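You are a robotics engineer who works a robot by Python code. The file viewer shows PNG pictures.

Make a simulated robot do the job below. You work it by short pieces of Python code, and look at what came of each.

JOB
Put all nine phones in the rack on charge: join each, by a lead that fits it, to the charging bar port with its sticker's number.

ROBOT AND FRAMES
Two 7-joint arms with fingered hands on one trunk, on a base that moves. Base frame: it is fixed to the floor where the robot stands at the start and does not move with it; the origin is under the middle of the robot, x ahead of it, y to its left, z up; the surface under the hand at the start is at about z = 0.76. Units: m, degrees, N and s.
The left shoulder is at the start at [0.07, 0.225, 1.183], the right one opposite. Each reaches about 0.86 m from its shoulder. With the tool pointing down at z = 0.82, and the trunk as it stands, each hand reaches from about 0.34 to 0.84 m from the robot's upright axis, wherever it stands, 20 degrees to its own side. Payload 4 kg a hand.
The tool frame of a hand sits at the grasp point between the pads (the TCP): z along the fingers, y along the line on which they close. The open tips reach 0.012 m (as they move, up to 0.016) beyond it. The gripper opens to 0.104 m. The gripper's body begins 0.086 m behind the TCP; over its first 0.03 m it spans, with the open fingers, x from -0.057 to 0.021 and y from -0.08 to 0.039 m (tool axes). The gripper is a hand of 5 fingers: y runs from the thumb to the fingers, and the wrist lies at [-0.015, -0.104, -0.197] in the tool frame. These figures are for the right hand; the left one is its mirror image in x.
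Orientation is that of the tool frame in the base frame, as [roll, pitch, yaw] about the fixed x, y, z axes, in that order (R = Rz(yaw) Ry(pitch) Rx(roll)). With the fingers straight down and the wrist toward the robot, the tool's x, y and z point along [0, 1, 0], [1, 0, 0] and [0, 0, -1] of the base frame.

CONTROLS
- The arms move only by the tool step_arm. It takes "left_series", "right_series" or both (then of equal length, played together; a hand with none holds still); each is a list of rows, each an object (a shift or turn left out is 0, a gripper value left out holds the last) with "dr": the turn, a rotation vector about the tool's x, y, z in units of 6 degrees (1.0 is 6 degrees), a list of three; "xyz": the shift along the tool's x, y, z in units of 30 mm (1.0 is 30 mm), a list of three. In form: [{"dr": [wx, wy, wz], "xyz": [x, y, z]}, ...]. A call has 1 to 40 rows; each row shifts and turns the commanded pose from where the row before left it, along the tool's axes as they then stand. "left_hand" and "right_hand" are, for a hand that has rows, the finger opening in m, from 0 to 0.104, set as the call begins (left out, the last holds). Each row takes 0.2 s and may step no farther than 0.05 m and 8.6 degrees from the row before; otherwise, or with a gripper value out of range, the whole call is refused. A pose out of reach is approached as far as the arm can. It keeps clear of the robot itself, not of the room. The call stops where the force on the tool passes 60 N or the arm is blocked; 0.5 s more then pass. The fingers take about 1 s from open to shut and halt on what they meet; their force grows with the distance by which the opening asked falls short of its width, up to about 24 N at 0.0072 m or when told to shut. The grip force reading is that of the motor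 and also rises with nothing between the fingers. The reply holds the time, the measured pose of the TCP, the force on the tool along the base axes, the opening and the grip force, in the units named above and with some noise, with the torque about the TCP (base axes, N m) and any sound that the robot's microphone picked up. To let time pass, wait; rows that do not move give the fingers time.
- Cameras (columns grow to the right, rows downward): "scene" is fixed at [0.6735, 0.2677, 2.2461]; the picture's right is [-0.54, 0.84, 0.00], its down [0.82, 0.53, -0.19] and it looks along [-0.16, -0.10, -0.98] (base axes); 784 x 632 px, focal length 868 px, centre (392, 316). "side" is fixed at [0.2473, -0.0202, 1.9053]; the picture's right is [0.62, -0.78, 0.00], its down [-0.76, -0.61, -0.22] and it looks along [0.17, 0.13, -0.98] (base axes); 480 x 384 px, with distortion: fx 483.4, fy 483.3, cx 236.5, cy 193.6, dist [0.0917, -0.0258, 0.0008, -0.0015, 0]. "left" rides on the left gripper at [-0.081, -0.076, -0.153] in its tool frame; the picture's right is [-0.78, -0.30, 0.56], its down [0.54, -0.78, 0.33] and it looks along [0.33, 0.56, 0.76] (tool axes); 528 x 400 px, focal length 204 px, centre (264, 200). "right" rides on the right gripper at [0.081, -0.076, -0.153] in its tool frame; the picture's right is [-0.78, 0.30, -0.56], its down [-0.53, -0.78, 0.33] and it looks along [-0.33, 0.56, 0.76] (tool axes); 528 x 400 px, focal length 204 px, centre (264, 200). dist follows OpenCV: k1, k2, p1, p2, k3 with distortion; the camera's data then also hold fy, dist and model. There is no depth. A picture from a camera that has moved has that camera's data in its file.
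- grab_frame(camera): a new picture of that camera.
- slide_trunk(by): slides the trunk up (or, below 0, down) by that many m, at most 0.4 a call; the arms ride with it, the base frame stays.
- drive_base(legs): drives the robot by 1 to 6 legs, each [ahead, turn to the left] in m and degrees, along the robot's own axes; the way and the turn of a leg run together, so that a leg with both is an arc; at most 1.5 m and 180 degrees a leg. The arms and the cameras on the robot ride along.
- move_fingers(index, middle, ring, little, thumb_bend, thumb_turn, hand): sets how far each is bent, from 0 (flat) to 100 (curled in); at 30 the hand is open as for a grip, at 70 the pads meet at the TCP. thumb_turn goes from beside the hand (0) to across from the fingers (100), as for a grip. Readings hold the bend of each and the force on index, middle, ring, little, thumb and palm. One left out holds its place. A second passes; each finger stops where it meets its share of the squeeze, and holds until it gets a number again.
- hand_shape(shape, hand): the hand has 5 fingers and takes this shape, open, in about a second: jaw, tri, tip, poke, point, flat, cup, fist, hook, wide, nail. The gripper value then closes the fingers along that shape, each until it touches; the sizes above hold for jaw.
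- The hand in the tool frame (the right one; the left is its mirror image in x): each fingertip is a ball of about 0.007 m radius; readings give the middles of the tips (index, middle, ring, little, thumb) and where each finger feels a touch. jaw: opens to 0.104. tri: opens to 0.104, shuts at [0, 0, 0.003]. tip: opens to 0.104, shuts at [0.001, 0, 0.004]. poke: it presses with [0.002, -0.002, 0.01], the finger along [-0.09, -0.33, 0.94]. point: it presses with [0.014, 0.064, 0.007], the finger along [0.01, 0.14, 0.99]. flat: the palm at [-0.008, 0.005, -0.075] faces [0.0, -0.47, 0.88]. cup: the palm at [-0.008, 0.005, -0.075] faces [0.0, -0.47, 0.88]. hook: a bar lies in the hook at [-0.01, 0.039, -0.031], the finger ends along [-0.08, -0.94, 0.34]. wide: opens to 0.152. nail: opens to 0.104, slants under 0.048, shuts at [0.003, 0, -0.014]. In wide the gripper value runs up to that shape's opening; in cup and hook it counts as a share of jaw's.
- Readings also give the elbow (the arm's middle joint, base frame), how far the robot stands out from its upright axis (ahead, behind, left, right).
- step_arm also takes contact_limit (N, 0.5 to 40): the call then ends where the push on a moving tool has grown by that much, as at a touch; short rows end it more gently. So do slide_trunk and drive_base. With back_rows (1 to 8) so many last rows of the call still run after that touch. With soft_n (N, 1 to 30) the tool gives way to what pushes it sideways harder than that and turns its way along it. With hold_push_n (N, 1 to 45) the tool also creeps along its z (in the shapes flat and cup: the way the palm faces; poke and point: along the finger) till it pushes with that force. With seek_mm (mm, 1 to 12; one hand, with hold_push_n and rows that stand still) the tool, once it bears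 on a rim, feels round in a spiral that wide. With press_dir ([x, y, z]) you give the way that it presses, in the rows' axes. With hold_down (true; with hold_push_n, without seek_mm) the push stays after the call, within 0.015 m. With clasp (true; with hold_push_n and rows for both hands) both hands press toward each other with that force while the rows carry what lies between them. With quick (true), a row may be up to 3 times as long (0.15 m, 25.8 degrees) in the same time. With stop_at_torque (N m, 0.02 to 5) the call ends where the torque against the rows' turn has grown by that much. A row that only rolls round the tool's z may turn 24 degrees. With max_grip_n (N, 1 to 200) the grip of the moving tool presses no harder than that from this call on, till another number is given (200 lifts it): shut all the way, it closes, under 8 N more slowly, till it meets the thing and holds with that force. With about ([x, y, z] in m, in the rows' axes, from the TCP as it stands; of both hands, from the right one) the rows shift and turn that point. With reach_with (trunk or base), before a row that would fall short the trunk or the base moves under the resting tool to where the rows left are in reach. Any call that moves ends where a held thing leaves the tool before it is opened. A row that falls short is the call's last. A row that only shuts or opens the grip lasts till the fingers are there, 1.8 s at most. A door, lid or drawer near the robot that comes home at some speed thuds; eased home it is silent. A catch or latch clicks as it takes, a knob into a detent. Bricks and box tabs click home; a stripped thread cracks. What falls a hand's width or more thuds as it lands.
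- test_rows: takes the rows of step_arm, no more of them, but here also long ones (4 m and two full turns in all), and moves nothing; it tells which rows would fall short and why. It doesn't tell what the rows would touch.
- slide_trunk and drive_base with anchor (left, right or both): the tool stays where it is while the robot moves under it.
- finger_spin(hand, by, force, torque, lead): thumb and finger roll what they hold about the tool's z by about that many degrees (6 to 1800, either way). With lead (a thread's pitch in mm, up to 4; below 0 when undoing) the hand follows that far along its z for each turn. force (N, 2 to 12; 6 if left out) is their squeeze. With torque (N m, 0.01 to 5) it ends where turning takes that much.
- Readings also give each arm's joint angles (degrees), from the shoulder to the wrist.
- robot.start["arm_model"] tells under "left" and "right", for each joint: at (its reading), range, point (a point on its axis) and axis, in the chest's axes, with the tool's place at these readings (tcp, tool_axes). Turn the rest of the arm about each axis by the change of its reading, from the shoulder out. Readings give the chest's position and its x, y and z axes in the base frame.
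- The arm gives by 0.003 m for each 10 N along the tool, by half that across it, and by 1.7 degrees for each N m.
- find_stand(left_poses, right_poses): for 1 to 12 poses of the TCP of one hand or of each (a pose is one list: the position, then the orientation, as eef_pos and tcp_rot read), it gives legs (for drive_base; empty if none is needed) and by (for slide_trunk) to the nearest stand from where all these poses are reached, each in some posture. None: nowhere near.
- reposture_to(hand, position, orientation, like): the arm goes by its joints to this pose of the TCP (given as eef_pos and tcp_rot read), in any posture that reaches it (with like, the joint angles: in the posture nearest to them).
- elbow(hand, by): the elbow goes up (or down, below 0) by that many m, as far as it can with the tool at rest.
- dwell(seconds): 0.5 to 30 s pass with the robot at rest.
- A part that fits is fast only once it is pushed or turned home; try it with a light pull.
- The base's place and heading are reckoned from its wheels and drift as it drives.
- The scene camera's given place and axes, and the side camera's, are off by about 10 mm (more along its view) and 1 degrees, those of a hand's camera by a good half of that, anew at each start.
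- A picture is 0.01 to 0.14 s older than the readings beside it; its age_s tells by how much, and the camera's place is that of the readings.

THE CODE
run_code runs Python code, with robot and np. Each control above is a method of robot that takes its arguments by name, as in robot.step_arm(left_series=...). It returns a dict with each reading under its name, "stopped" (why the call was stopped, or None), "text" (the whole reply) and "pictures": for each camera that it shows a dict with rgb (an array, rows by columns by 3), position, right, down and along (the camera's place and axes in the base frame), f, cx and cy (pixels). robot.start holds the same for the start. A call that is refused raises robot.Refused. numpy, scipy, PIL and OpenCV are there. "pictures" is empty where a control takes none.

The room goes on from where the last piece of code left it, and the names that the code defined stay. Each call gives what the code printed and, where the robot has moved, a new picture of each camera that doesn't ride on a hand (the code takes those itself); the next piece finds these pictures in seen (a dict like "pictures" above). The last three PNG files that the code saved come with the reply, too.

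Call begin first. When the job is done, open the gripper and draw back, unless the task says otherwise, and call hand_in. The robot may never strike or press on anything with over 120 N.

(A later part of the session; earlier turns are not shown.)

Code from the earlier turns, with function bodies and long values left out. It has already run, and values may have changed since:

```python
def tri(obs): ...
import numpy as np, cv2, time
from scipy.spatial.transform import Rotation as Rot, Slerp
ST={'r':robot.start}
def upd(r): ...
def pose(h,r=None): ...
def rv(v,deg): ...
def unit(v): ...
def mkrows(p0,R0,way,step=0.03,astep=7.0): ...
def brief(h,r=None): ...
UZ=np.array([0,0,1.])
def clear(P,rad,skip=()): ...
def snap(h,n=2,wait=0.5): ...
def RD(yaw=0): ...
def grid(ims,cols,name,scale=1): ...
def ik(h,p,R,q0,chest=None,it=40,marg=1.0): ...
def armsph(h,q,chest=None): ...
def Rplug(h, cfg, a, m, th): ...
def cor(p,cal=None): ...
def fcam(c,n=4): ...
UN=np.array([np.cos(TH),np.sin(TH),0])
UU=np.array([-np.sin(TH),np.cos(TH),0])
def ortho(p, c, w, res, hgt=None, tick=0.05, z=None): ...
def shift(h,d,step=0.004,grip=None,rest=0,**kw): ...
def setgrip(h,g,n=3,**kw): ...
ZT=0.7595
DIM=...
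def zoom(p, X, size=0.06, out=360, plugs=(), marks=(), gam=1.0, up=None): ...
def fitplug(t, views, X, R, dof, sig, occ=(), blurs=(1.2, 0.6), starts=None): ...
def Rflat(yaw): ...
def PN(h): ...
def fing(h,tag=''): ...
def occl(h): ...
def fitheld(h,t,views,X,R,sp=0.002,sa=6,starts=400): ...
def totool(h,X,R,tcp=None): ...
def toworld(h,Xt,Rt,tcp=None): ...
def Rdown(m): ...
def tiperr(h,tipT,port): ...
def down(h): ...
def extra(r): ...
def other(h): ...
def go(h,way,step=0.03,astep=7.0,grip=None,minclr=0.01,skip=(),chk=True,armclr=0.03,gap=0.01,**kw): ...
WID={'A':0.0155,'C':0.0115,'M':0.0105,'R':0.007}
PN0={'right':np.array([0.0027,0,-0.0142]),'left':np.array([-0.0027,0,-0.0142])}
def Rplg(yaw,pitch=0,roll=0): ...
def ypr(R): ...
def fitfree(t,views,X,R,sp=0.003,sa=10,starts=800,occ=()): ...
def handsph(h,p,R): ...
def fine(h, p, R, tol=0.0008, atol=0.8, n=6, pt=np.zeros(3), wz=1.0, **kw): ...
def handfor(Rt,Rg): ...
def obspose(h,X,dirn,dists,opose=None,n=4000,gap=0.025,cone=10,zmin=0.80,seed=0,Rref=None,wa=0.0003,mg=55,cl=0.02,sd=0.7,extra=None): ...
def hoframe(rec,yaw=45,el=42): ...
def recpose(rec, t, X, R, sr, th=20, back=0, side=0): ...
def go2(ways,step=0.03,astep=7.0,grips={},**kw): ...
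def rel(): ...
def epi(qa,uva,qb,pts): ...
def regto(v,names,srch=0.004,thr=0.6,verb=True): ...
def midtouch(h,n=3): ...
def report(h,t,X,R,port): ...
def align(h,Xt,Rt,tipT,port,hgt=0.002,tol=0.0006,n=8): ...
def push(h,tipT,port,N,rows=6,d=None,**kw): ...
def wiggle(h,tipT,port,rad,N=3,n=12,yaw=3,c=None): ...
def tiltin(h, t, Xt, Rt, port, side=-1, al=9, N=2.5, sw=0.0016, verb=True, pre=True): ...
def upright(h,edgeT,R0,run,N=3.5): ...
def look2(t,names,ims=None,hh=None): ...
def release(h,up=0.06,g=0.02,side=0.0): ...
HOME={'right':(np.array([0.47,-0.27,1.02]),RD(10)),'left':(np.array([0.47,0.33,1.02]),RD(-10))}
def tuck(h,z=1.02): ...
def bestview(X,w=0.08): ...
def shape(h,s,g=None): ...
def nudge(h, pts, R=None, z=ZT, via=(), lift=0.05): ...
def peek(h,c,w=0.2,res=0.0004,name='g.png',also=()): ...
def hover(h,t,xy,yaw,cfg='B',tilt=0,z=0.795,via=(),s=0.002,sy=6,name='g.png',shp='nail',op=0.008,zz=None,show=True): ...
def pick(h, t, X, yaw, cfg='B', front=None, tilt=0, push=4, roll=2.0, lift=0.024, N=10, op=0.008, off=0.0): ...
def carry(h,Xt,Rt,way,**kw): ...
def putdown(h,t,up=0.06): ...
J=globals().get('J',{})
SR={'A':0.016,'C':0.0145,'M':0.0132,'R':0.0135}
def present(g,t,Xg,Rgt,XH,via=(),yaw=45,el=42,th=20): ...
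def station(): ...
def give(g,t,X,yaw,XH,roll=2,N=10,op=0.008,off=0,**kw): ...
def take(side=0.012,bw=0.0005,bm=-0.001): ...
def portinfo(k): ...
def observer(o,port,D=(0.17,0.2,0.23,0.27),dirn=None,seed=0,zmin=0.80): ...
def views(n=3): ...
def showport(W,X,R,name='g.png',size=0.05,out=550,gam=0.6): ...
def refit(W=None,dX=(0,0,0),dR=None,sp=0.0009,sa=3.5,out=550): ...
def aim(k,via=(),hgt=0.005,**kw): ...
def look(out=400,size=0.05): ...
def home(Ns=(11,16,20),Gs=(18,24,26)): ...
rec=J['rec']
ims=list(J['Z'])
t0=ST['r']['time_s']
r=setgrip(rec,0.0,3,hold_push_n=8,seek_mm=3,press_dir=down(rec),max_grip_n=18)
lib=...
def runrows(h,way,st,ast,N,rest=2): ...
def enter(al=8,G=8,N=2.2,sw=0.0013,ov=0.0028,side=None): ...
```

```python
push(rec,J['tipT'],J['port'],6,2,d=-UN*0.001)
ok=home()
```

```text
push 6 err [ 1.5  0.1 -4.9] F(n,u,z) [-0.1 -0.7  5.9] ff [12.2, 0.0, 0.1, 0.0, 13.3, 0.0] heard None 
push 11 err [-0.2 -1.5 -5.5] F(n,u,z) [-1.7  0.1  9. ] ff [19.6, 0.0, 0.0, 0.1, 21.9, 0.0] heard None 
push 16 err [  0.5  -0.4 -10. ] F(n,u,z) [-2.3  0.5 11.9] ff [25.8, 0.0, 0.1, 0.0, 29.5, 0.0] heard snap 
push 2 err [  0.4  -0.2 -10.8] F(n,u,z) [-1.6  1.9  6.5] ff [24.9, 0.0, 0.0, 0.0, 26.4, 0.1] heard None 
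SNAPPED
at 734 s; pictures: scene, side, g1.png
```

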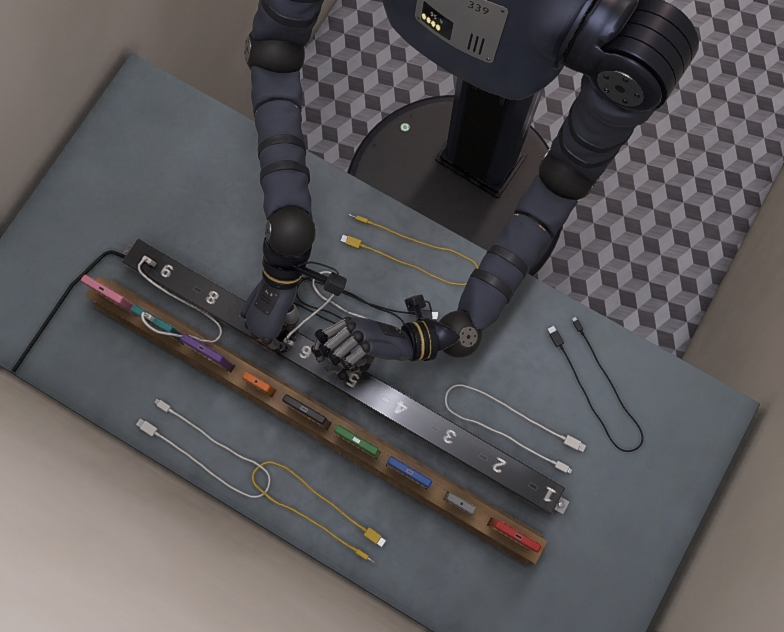

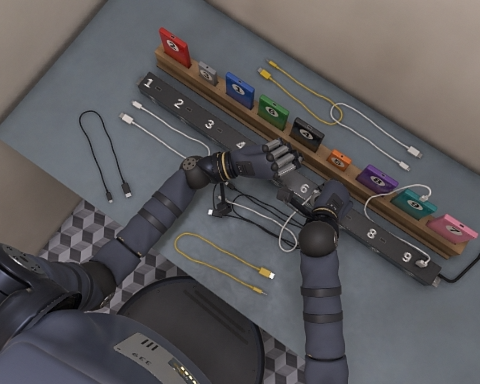

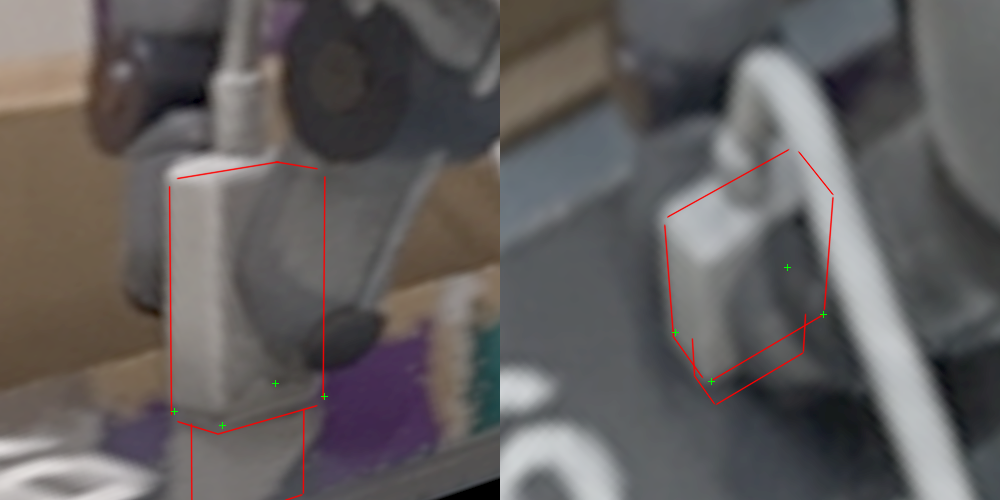

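```python
lib=r'''
def release(h,up=0.07,g=0.022,side=0.025):
    s=-1 if h=='right' else 1
    r=setgrip(h,g,4); p,R=pose(h)
    r=go(h,[(p+UZ*0.012+UU*s*side*0.7,R),(p+UZ*0.035+UU*s*side*1.2,R),(p+UZ*up+UU*s*side*1.4,R)],minclr=None,step=0.005,gap=None,armclr=None,contact_limit=4); print('released',r['stopped'],r[h+'_ft_force'],r[h+'_finger forces'],r.get('heard'))
def park(h,pos=None):
    s=1 if h=='left' else -1; p,R=pose(h); P,RH_=HOME[h]; P=P if pos is None else np.array(pos,float)
    m=np.array([min(p[0],0.52)-0.02,p[1]+s*0.08,max(p[2]+0.05,1.0)]); m[1]=np.clip(m[1],-0.3,0.42)
    ways=[[(p+[-0.02,s*0.02,0.04],R),(m,R),(P,RH_)],[(p+[-0.02,s*0.02,0.04],R),(m,Rplug(h,'A',-UZ,-UN,40)),(P,RH_)],[(p+[0,0,0.05],R),(P,RH_)]]
    for w in ways:
        try: go(h,w,minclr=0.0,gap=0.0); tuck(h,1.03); return
        except RuntimeError as e: print('park:',str(e)[:160])
    raise RuntimeError('cannot park')
def finish(**kw):
    rec=J['rec']; release(rec,**kw); v=cor(snap(other(rec),2,0)); J['last']=zoom(v,J['port']+UZ*0.02,0.09,400,gam=0.7)
    park(other(rec)); park(rec)
def survey(c,w=0.3,res=0.0006,h=None):
    c=np.array([c[0],c[1],ZT+0.004]); ims=[ortho(cor(fcam('scene',3)),c,w,res)]
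    if h: ims.append(ortho(cor(snap(h,2,0)),c,w,res))
    if 'last' in J: ims.append(J.pop('last'))
    grid(ims,len(ims),'g.png')
'''
open('lib34.py','w').write(lib); exec(lib)
finish(); survey((0.44,0.05),h='left')
```

```text
released None [-0.5, -0.3, -0.2] [0.1, 0.0, 0.0, 0.0, 0.1, 0.0] None
at 749 s; pictures: scene, side, g.png
```

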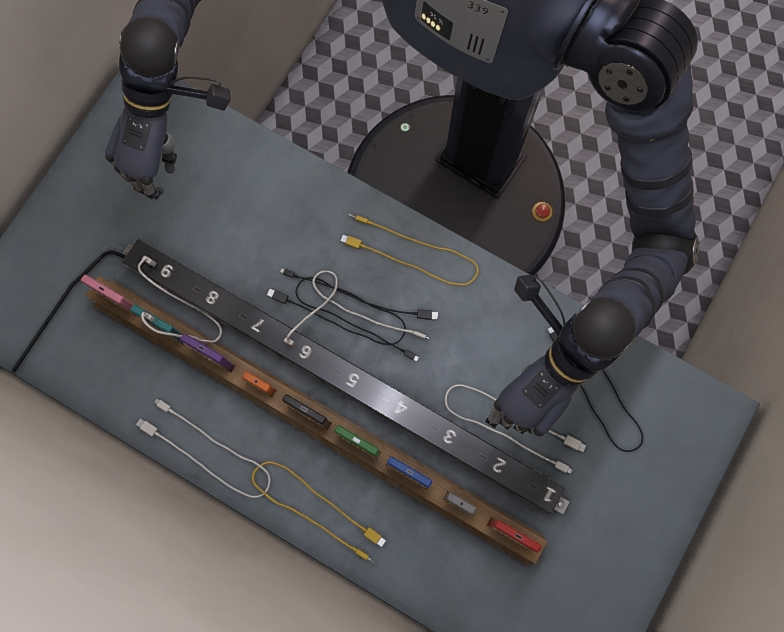

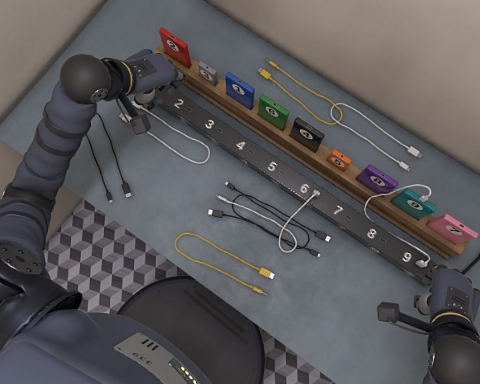

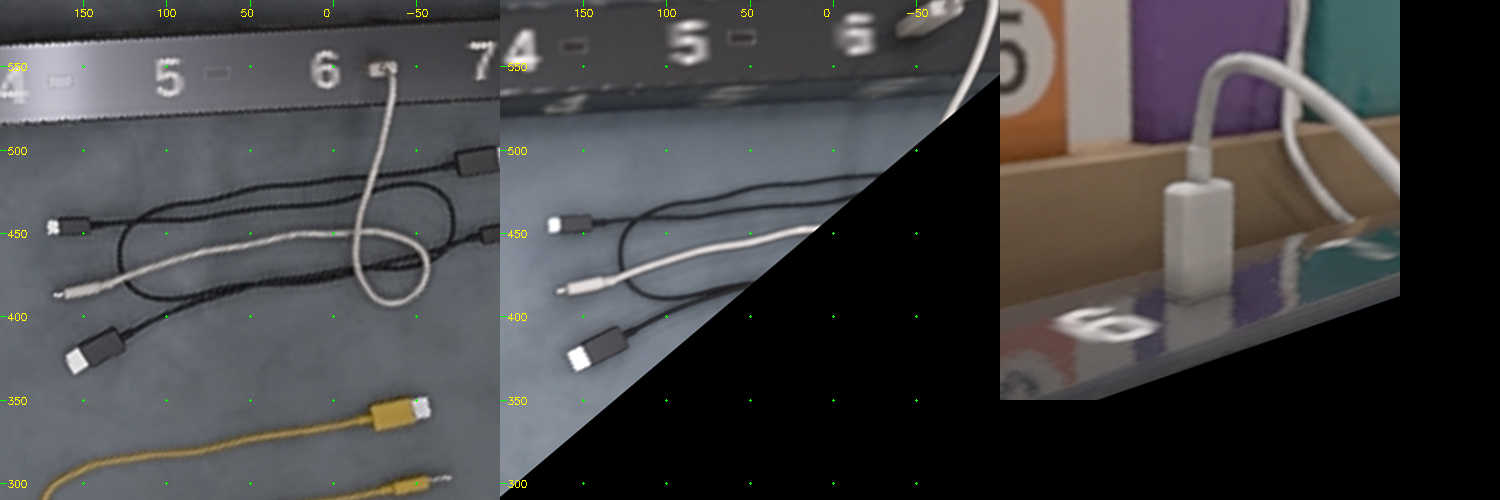

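```python
lib=r'''
def twoviews(X,h1,R1=None,dirn=None,D=(0.16,0.19,0.22,0.26)):
    X=np.array(X,float); o=other(h1); s=1 if o=='left' else -1
    res=obspose(o,X,[-0.6,s*1.0,0.55] if dirn is None else dirn,D,zmin=0.83,Rref=Rplug(o,'A',-UZ,rv(UZ,-s*20)@-UN,55),gap=0.04,cone=8,sd=0.55,n=2500)
    p,R,d=res; go(o,[(p+[-0.02,s*0.06,0.06],R),(p,R)],step=0.03); return [cor(snap(h1,3)),cor(snap(o,3))]
'''
open('lib35.py','w').write(lib); exec(lib)
shape('left','tip',0.018)
C0=np.array([0.416,0.149,0.766])
go('left',([0.42,0.21,0.86],RD(5)))
V=twoviews(C0,'left',dirn=[-0.8,-1,0.55])
Xs,Rs=fitfree('C',V,C0,Rplg(100,0,90),0.0015,(15,5,5)); print(Xs,ypr(Rs))
grid([zoom(v,Xs,0.06,500,[('C',Xs,Rs)],gam=0.8) for v in V],2,'g.png')
```

```text
[0.4176 0.1498 0.7675] [100.6   0.2  81.7]
at 759 s; pictures: scene, side, g.png
```

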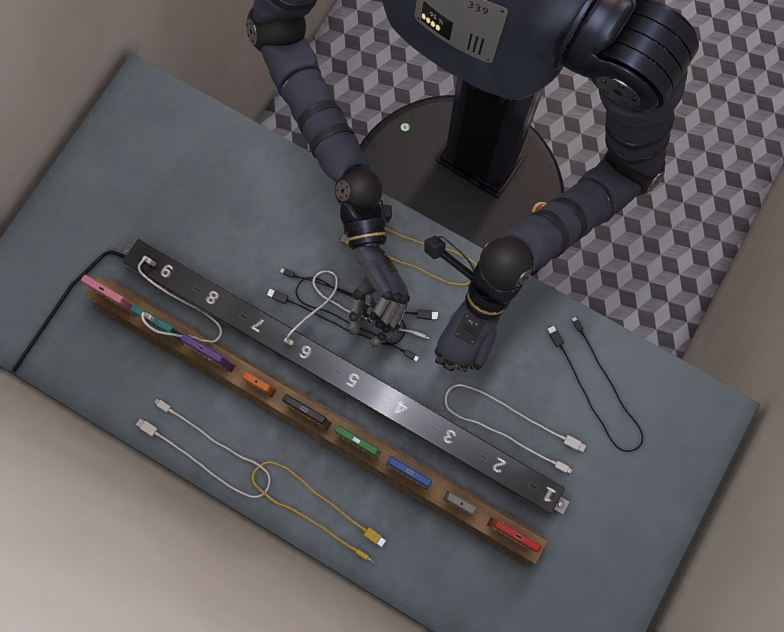

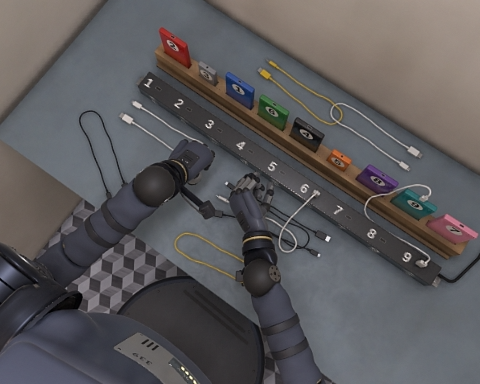

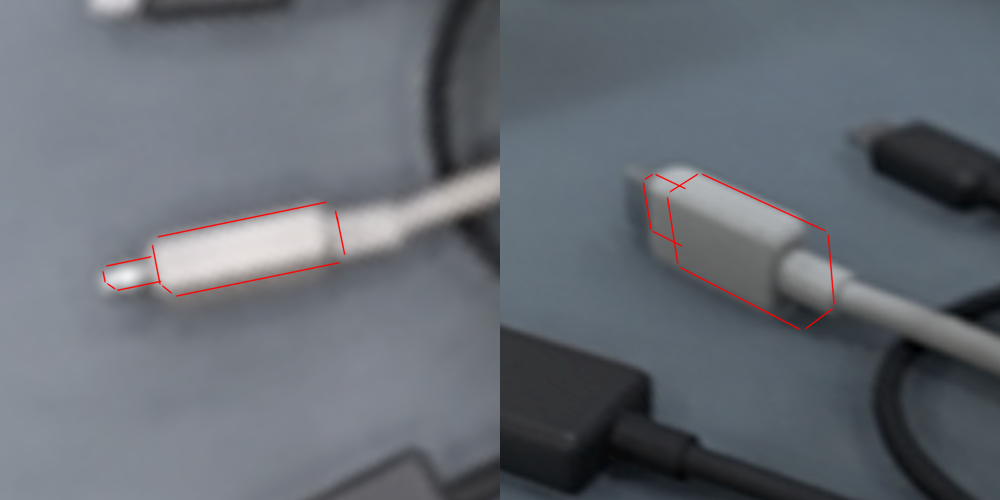

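```python
lib=r'''
def present(g,t,Xg,Rgt,XH,via=(),yaw=45,el=42,th=20,edge=False,sr=None):
    rec=other(g); RH=hoframe(rec,yaw,el); XH=np.array(XH,float); Rg=RH@Rgt.T; pg=XH-Rg@Xg
    if edge:
        Rgt=max([Rgt@rv([1,0,0],s*90) for s in(1,-1)],key=lambda Q:Q[1,2]); RH=Rg@Rgt
    sr=sr or SR[t]; J.update(g=g,rec=rec,t=t,Xg=Xg,Rgt=Rgt,th=th,sr=sr,edge=edge)
    p,R=pose(g)
    go2({g:[(p+UZ*0.04,R)]+list(via)+[(pg,Rg)],rec:[recpose(rec,t,XH,RH,sr,th,0.10,0.06),recpose(rec,t,XH,RH,sr,th,0.045,0.04)]},step=0.025,astep=7,grips={rec:0.024})
    return station()
def take(side=0.012,bw=0.0005,bm=-0.001,G=8):
    g,rec,t,X1,R1,th,sr=[J[k] for k in ('g','rec','t','X','R','th','sr')]
    def rp(b,s): p,R=recpose(rec,t,X1,R1,sr,th,b,s-bw); return p+R1[:,2]*bm,R
    go(rec,[rp(0.032,side*2),rp(0.014,side),rp(0,0)],gap=None,step=0.008,armclr=None,grip=0.024)
    p,R=rp(0,0); e=fine(rec,p,R,0.0009,1.5,n=6); q=pose(rec)[0]; print('receiver off (a,w,m)',(R1.T@(q-p)*1000).round(1),ST['r'][rec+'_finger forces'])
    v0=cor(snap(rec,1,0)); v1=cor(snap(g,1,0)); gm=0.5 if t=='M' else 0.6
    ims=[zoom(v,X1,0.06,330,[(t,X1,R1)],gam=gm) for v in (v1,v0)]
    r=setgrip(rec,0.0,5,max_grip_n=G); fing(rec,'shut')
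    Xt,Rt=totool(rec,X1,R1); ok=min(r[rec+'_finger forces'][0],r[rec+'_finger forces'][4])>3 and np.linalg.norm(np.subtract(*np.array(r[rec+'_fingertips'])[[0,4]]))>0.0125
    if not ok: grid(ims,2,'g.png'); raise RuntimeError('receiver has no grip')
    r=setgrip(g,0.036,4); p,R=pose(g); s=1 if g=='left' else -1
    go(g,[(p+R1[:,0]*0.03-R[:,2]*0.02,R),(p+R1[:,0]*0.02-R[:,2]*0.06+[0,s*0.06,0],R)],gap=None,step=0.015,minclr=0.003)
    mt=midtouch(rec,2); Xt=Xt+Rt[:,2]*(Rt[:,2]@(mt-Xt)); J.update(Xt=Xt,Rt=Rt)
    X0,R0=toworld(rec,Xt,Rt); ims+=[zoom(cor(snap(c,2,0)),X0,0.06,330,[(t,X0,R0)],gam=gm) for c in (g,rec)]; grid(ims,4,'g0.png')
    print('centre-pinch (a,w,m)',(Rt.T@(Xt-PN(rec))*1000).round(1))
def dry(g,t,XH,yaw,el,edge=False,th=20):
    rec=other(g); RH=hoframe(rec,yaw,el); Rg=Rplug(g,'B',RH[:,0],RH[:,2],90); XH=np.array(XH,float)
    if edge: RH=max([RH@rv([1,0,0],s*90) for s in(1,-1)],key=lambda Q:Q[:,2]@Rg[:,1])
    for h,(p,R) in ((g,(XH-Rg@PN0[g],Rg)),(rec,recpose(rec,t,XH,RH,0.015,th))):
        q,e=ik(h,p,R,ST['r'][h+'_joint angles'],it=80); print(h,q.round(),round(e,4),clear(*handsph(h,p,R)),clear(*armsph(h,q)))
'''
open('lib36.py','w').write(lib); exec(lib)
z1,z2=[zoom(v,Xs,0.06,500) for v in V]
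print(tri([(z1,100,280),(z2,132,195)]),tri([(z1,335,232),(z2,290,268)]))
p,R=pose('right'); go('right',[(p+[-0.02,-0.1,0.08],R),([0.46,-0.15,1.0],rv([1,0,0],35)@RD(-10))]); brief('right')
dry('left','C',(0.47,0.08,0.94),20,50,True)
shape('left','nail',0.016); Rp=Rplug('left','B',Rflat(100.6)[:,0],UZ,90); go('left',(np.array([0.414,0.165,0.80])-Rp@PN0['left'],Rp),minclr=None)
v=cor(snap('left',3)); X=np.array([0.4168,0.1505,ZT+0.0062])
X1,R1,x=fitplug('C',[v,V[0]],X,None,lambda x:(X+[x[0],x[1],x[4]],Rplg(100.6+x[2],0,88+x[3])),[0.0015,0.0015,4,8,0.001]); print(X1,ypr(R1))
grid([zoom(w,X1,0.06,400,[('C',X1,R1)],gam=0.8) for w in (v,V[0],V[1])],3,'g.png')
```

```text
(array([0.4132, 0.1681, 0.7685]), array([0.0008, 0.0008])) (array([0.4178, 0.14  , 0.7698]), array([0.0012, 0.0012]))
right pos [ 0.4608 -0.1531  1.0002] rot [-173.1, -34.7, 78.0] F [0.0, 0.4, -0.4] gap 0.0245 ff [0.1, 0.0, 0.0, 0.0, 0.0, 0.0] q [7.7, 21.4, -3.2, 130.2, 37.5, -88.7, 46.6] stop None
left [  7.   8.  -1. 105.  59. -80.   7.] 0.0002 (0.0993, 'phones', 9) (0.1429, 'table', 2)
right [-10.  -9. -26. 115.  -1. -44.  59.] 0.0 (0.1278, 'phones', 2) (0.1873, 'table', 4)
[0.4178 0.1509 0.7666] [100.9   0.   85.7]
at 770 s; pictures: scene, side, g.png
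```

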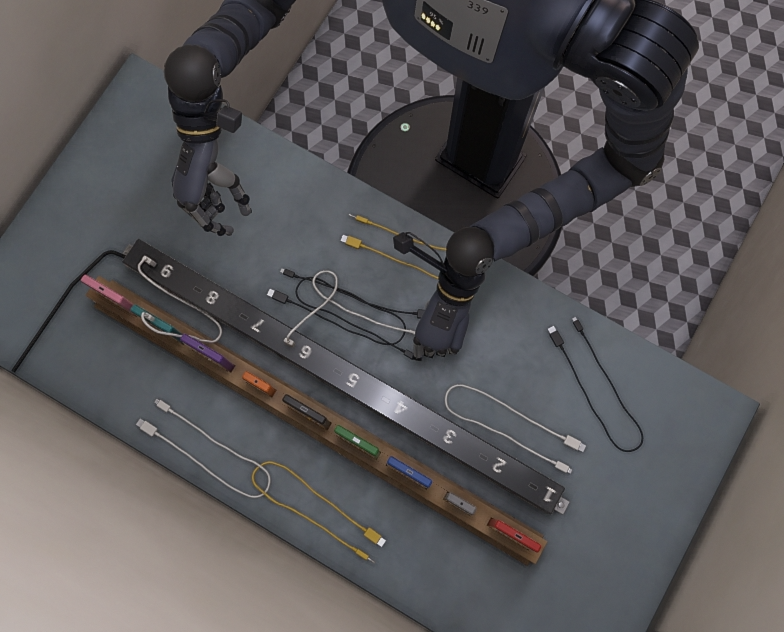

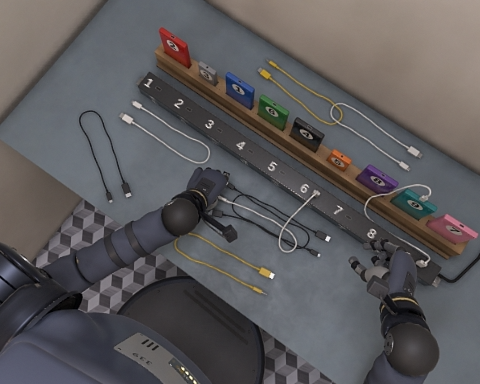

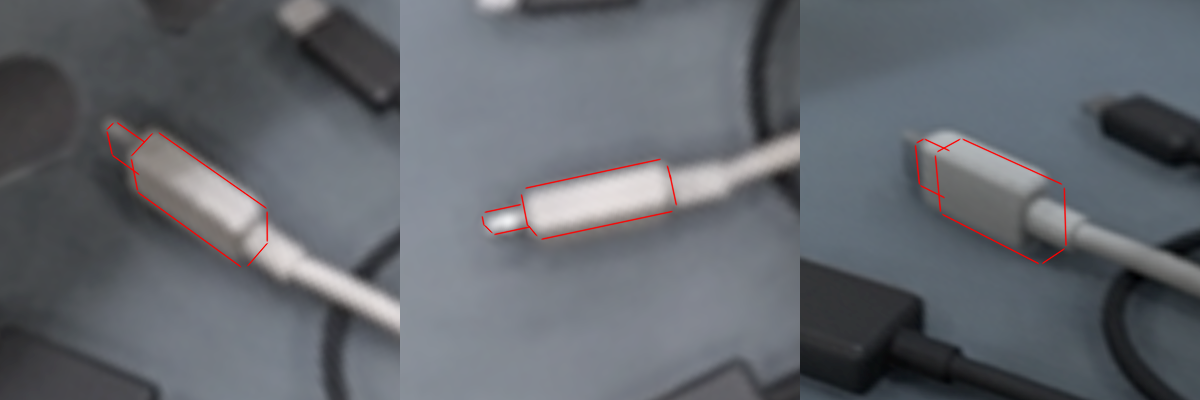

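```python
lib=r'''
def station(dx=(0,0,0),dr=None,sp=0.001,sa=4,new=True):
    g,rec,t=J['g'],J['rec'],J['t']
    if new: J['vl']=cor(snap(g,2)); J['vr']=cor(snap(rec,2,0)); fing(g)
    vl,vr=J['vl'],J['vr']; X0,R0=toworld(g,J['Xg'],J['Rgt']); X0=X0+R0@np.array(dx)
    if dr is not None: R0=R0@dr
    X1,R1=fitheld(g,t,[vl,vr],X0,R0,sp,sa,starts=300)
    Xa,_,_=fitplug(t,[vl],X1,None,lambda x:(X1+x,R1),[0.0007]*3,occ=occl(g),starts=60)
    d=unit(Xa-vr['position']); e1=unit(np.cross(d,UZ)); e2=np.cross(d,e1)
    Xb,_,_=fitplug(t,[vr],Xa,None,lambda x:(Xa+e1*x[0]+e2*x[1],R1),[0.0012]*2,occ=occl(g),starts=80)
    print('fit shift',(R0.T@(Xa-X0)*1000).round(1),np.degrees(Rot.from_matrix(R0.T@R1).as_rotvec()).round(1),'receiver sees it off by',(R0.T@(Xb-Xa)*1000).round(1))
    J.update(X=Xb,Xa=Xa,R=R1,X0=X0,R0=R0); Z=[zoom(v,X0,0.07,450,[(t,X,R1)],gam=0.5 if t=='M' else 0.7) for v,X in ((vl,Xa),(vr,Xb))]; J['Z']=Z; grid(Z,2,'g.png')
'''
open('lib37.py','w').write(lib); exec(lib)
WID['C']=0.0064
try: Xg,Rgt=pick('left','C',X1,100.9,front=0.004,roll=4,N=8,op=0.008)
finally: WID['C']=0.0115
present('left','C',Xg,Rgt,(0.46,0.06,0.94),yaw=15,el=50,edge=True,sr=0.0155)
```

```text
down: along -1.0 across 0.3 tip heights [13.7 13. ] [0.0, 0.0, 0.0, 0.0, 4.5, 0.1]
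shut: heights [11.4 13.2] 0.0016 [7.3, 0.0, 0.0, 0.0, 9.2, 0.0] None
lift None 0.0019 [3.1, 0.0, 0.1, 0.0, 3.1, 0.0]
 t 781.2 gap 0.0 ff [0.0, 0.1, 0.0, 0.0, 0.1, 0.0] F [0.1, -0.2, -1.0] tips [-0.0038, 0.0029, -0.0142] [-0.0028, -0.0089, -0.0157] touch None pos [0.4611, 0.0616, 0.9267] stop None [('heard', 'thud')]
fit shift [0.2 0.2 0.1] [0.6 1.6 3.6] receiver sees it off by [ 0.1 -0.1 -0.3]
at 781 s; pictures: scene, side, g.png
```

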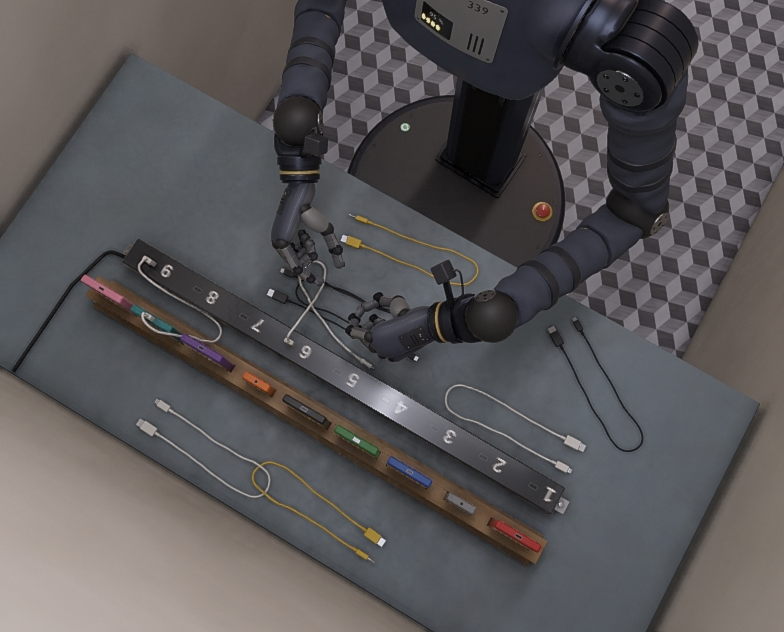

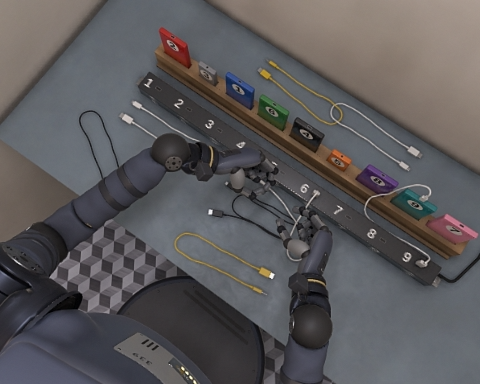

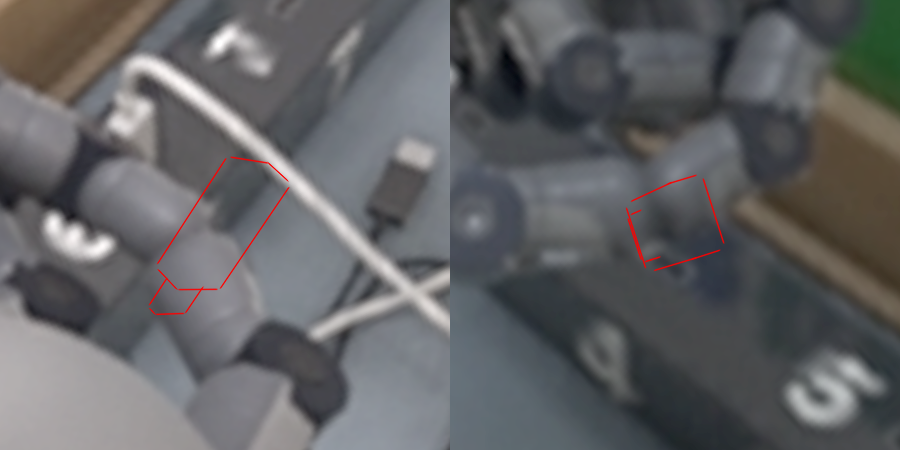

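```python
import glob
import ast
def alldefs():
    D={}
    for f in sorted(glob.glob('lib*.py'), key=lambda s:int(s[3:-3])):
        s=open(f).read()
        try: tr=ast.parse(s)
        except Exception as e: print(f,e); continue
        for n in tr.body:
            if isinstance(n,ast.FunctionDef): D[n.name]=(f,ast.get_source_segment(s,n))
    return D
def src(*ns):
    D=alldefs()
    for n in ns:
        print('#',D[n][0]); print(D[n][1]) if n in D else print(n,'?')
print(list(alldefs().keys()))
src('go','park','tuck','hover','pick','present','station','give','take')
```

```text
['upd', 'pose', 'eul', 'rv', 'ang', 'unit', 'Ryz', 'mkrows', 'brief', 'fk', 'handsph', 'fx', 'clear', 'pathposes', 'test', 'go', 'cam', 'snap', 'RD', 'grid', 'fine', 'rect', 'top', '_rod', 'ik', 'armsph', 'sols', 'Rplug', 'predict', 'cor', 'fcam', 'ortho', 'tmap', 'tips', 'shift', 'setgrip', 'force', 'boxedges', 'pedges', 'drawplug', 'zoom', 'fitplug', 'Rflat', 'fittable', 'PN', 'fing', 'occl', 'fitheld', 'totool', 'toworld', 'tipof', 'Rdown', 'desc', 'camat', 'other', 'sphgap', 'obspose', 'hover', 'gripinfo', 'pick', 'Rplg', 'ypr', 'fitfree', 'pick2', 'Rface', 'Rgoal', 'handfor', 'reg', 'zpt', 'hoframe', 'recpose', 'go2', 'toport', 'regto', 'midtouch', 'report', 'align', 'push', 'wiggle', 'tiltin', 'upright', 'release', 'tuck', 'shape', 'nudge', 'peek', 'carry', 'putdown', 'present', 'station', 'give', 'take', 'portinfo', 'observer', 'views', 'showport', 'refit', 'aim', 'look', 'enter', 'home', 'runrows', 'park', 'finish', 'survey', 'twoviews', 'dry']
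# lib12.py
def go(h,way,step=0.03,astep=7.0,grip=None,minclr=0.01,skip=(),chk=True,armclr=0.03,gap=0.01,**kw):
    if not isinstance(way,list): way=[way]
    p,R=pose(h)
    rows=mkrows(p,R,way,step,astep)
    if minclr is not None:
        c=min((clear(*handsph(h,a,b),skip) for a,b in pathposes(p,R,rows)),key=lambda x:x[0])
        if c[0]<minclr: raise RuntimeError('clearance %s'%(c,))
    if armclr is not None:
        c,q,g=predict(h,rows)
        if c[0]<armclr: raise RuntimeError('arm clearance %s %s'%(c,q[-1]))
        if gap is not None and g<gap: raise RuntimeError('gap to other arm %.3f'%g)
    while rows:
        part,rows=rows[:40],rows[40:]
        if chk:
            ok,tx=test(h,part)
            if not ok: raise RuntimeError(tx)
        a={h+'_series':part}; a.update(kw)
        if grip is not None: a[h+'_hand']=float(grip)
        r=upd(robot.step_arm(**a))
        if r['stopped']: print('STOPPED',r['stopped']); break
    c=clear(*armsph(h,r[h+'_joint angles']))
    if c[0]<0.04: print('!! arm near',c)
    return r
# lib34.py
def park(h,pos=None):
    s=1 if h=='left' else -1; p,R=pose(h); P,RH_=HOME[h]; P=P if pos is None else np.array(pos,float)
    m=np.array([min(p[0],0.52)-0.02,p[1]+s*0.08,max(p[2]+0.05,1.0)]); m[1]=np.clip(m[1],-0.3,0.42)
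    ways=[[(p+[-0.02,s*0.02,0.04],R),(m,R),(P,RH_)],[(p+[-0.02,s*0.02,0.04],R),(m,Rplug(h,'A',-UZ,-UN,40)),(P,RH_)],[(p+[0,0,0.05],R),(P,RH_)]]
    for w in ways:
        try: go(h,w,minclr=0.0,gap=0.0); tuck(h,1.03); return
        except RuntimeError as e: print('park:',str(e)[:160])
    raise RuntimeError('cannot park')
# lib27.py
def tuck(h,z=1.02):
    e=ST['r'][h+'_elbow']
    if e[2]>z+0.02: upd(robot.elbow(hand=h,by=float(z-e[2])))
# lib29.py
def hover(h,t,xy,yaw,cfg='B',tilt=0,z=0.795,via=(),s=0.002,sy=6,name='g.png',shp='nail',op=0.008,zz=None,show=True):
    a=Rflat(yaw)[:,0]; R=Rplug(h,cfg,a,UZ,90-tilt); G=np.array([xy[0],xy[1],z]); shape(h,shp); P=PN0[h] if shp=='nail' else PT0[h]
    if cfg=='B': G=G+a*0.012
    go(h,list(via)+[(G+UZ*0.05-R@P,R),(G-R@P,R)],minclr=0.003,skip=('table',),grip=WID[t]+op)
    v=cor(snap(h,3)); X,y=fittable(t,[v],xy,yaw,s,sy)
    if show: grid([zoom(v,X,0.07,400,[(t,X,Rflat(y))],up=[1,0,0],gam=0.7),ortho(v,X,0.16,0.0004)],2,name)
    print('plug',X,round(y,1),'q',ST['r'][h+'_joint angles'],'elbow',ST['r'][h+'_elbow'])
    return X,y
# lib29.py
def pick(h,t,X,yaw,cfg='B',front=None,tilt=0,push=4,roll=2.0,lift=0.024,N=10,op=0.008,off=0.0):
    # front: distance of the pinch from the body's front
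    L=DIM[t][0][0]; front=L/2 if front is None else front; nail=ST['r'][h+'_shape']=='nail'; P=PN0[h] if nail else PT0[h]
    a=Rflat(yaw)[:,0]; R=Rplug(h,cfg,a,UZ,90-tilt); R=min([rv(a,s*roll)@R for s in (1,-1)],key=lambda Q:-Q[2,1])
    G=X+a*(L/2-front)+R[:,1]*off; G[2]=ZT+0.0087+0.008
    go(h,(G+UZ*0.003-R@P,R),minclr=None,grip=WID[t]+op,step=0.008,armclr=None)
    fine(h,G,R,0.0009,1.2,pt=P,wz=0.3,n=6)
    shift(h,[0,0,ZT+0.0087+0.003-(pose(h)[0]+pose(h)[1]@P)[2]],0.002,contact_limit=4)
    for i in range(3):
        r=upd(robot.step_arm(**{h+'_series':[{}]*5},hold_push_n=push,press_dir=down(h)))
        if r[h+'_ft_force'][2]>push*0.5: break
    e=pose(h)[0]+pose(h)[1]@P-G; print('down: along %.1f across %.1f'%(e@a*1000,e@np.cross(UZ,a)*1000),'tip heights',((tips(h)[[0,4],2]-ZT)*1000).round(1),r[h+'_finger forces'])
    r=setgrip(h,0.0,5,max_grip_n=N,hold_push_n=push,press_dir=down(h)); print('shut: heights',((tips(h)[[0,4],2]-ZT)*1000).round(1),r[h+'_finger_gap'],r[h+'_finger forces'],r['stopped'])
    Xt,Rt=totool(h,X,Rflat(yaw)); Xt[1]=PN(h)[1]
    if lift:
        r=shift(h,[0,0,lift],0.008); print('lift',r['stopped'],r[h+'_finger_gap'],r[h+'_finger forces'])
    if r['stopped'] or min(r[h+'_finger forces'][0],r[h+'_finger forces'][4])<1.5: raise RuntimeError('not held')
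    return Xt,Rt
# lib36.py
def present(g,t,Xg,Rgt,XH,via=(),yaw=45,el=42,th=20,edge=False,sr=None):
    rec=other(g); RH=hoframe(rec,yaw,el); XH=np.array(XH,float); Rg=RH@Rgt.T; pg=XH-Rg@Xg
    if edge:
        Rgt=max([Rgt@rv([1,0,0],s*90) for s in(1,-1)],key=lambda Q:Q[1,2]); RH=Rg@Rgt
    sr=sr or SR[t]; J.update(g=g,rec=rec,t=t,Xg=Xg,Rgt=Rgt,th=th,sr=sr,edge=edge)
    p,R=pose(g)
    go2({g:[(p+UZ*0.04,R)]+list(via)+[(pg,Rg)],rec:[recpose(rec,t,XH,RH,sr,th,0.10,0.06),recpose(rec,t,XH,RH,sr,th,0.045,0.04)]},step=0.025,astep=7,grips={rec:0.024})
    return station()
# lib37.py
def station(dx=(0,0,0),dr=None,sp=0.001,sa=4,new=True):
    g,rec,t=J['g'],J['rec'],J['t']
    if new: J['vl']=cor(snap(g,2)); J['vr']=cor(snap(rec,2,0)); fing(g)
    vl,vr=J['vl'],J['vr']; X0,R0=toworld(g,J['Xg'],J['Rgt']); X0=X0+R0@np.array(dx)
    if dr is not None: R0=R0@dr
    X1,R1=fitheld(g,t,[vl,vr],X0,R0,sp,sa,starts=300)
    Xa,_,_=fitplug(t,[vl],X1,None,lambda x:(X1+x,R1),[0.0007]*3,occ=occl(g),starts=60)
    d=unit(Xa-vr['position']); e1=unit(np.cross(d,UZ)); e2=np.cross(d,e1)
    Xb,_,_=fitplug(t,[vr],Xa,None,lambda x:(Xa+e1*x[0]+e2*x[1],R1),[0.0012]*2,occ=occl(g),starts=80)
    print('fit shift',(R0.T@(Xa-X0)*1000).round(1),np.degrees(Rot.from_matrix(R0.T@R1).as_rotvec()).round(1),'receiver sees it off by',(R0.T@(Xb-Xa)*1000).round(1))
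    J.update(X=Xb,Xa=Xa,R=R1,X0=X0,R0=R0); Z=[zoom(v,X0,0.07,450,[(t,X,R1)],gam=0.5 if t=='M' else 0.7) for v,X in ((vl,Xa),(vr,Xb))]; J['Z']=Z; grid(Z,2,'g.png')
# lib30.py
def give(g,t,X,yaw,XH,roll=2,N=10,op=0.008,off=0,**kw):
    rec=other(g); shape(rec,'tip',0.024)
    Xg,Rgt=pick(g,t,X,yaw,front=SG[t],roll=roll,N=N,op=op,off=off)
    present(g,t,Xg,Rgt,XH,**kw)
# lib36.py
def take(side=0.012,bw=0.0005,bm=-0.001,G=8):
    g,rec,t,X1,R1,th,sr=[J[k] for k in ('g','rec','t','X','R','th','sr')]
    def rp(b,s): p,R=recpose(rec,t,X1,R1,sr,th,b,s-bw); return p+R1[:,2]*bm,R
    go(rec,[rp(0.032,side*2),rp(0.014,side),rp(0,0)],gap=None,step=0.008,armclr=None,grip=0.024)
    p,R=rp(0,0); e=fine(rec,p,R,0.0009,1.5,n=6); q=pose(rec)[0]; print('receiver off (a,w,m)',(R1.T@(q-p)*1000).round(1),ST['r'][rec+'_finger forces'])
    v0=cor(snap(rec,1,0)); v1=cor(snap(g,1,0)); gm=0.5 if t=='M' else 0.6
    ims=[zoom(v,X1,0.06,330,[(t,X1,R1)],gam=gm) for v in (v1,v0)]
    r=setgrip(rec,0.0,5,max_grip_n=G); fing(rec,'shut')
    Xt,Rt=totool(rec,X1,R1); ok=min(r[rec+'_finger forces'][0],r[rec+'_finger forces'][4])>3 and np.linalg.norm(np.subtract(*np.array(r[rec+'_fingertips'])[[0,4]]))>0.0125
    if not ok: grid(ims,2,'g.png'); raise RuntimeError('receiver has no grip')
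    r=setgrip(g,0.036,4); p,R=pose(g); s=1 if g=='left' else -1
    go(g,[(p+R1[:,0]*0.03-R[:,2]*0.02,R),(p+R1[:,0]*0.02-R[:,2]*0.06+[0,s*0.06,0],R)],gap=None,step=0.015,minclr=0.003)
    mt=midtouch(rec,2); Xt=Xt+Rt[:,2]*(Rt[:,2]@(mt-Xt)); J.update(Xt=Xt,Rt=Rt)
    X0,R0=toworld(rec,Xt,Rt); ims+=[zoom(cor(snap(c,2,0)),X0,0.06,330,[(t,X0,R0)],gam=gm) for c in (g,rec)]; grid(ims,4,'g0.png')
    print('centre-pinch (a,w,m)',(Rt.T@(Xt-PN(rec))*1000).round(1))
at 781 s; pictures: none, as the robot has not moved
```

```python
src('aim','refit','enter','home','finish','push','look','release','dry','nudge','carry','putdown','survey','peek','tmap')
```

```text
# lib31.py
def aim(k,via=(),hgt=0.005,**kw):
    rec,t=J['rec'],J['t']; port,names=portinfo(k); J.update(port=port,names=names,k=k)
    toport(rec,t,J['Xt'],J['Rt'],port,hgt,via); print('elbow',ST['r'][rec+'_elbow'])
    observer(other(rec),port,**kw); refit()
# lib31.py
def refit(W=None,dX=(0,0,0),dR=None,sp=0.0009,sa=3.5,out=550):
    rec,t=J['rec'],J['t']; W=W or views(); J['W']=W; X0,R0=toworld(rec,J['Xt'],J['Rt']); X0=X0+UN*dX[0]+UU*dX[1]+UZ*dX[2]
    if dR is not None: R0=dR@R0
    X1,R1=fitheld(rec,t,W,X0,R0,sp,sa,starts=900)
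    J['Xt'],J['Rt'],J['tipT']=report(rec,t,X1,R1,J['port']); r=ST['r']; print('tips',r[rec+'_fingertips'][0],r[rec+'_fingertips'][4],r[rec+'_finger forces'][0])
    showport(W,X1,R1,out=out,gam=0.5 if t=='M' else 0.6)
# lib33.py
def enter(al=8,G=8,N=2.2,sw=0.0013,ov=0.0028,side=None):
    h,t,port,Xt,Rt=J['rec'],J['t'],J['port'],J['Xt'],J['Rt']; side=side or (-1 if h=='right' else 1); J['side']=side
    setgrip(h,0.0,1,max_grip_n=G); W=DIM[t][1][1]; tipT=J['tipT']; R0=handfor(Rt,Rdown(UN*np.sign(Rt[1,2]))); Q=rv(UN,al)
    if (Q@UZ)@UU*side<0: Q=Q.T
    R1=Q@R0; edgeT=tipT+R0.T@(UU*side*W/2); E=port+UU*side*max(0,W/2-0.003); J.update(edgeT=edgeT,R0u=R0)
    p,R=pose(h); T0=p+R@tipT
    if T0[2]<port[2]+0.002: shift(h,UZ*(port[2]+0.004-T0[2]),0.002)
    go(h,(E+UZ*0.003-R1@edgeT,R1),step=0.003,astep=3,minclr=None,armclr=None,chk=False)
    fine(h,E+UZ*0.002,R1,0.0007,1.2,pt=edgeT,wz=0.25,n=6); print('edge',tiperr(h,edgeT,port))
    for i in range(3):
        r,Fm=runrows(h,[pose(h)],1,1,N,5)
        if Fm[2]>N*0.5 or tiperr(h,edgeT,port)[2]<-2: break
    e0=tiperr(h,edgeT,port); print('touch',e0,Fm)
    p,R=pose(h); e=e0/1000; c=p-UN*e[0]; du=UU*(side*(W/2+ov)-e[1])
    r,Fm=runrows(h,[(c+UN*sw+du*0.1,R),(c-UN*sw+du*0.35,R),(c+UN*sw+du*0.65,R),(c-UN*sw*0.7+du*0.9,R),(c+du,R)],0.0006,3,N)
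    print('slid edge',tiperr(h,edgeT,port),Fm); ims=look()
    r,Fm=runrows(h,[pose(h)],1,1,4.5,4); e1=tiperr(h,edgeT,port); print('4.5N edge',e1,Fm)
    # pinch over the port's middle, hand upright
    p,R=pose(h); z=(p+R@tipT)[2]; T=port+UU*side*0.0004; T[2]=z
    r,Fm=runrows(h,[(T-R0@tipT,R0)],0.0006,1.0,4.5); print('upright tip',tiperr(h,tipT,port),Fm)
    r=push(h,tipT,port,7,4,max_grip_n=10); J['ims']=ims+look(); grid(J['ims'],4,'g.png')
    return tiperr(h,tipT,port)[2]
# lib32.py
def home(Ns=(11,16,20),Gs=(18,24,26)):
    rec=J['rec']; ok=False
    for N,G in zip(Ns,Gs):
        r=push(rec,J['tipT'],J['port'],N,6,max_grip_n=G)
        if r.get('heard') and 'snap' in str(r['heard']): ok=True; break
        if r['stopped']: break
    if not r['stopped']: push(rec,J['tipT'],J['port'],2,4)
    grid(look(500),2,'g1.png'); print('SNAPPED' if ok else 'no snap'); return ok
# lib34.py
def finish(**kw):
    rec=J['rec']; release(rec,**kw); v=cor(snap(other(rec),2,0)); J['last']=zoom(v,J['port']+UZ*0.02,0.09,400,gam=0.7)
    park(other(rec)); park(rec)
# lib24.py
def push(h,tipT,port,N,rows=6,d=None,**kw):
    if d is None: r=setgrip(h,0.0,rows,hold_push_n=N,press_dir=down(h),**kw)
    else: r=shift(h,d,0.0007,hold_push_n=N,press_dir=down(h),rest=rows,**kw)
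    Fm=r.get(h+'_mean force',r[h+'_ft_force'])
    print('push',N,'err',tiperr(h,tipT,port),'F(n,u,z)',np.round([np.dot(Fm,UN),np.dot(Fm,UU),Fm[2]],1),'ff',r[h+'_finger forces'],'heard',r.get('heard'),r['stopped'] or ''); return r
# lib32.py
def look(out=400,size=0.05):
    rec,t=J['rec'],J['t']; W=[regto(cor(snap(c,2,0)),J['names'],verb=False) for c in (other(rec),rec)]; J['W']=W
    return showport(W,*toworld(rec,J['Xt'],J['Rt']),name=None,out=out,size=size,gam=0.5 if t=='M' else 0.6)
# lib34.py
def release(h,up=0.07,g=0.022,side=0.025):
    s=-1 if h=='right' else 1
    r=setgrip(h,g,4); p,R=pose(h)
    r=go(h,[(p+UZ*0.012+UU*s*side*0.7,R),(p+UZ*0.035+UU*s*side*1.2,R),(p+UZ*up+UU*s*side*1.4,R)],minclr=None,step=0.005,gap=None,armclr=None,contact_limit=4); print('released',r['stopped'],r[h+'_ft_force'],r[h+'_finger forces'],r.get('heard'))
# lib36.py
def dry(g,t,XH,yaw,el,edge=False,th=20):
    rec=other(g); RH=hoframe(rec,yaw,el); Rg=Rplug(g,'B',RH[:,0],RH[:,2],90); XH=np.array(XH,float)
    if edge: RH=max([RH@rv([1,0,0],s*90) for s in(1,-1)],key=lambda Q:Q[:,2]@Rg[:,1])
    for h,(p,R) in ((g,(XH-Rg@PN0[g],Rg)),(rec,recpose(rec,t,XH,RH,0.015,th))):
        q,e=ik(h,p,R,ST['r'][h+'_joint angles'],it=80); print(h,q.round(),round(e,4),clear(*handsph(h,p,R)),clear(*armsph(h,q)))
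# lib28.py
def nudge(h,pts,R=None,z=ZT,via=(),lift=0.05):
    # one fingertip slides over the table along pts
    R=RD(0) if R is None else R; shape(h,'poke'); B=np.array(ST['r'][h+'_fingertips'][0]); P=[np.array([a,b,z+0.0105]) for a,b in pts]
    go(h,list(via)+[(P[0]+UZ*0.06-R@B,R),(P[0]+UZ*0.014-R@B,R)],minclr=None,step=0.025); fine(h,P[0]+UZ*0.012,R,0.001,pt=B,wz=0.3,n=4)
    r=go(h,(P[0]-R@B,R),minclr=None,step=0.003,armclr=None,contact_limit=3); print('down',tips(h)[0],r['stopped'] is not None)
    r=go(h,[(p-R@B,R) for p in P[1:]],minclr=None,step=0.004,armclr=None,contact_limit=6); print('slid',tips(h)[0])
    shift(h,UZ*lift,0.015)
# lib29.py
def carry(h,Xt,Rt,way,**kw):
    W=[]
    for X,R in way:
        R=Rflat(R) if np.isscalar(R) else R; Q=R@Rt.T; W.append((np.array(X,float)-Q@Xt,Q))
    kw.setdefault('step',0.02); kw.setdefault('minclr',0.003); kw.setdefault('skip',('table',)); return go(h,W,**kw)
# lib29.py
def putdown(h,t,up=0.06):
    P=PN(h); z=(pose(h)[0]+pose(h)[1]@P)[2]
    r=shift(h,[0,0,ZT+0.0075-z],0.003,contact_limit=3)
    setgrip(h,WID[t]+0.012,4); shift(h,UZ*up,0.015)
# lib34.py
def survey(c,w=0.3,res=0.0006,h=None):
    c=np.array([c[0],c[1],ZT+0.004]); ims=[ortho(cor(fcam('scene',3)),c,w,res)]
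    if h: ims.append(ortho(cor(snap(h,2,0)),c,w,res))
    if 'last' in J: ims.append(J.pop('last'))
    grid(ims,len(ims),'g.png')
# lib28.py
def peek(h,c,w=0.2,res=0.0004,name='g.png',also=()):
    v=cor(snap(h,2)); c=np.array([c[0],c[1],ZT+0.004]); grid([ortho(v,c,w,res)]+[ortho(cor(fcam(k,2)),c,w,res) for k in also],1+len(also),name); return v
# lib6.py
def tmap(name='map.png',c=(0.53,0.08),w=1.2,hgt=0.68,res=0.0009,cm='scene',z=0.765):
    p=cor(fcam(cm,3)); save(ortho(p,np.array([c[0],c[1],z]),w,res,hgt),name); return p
at 781 s; pictures: none, as the robot has not moved
```

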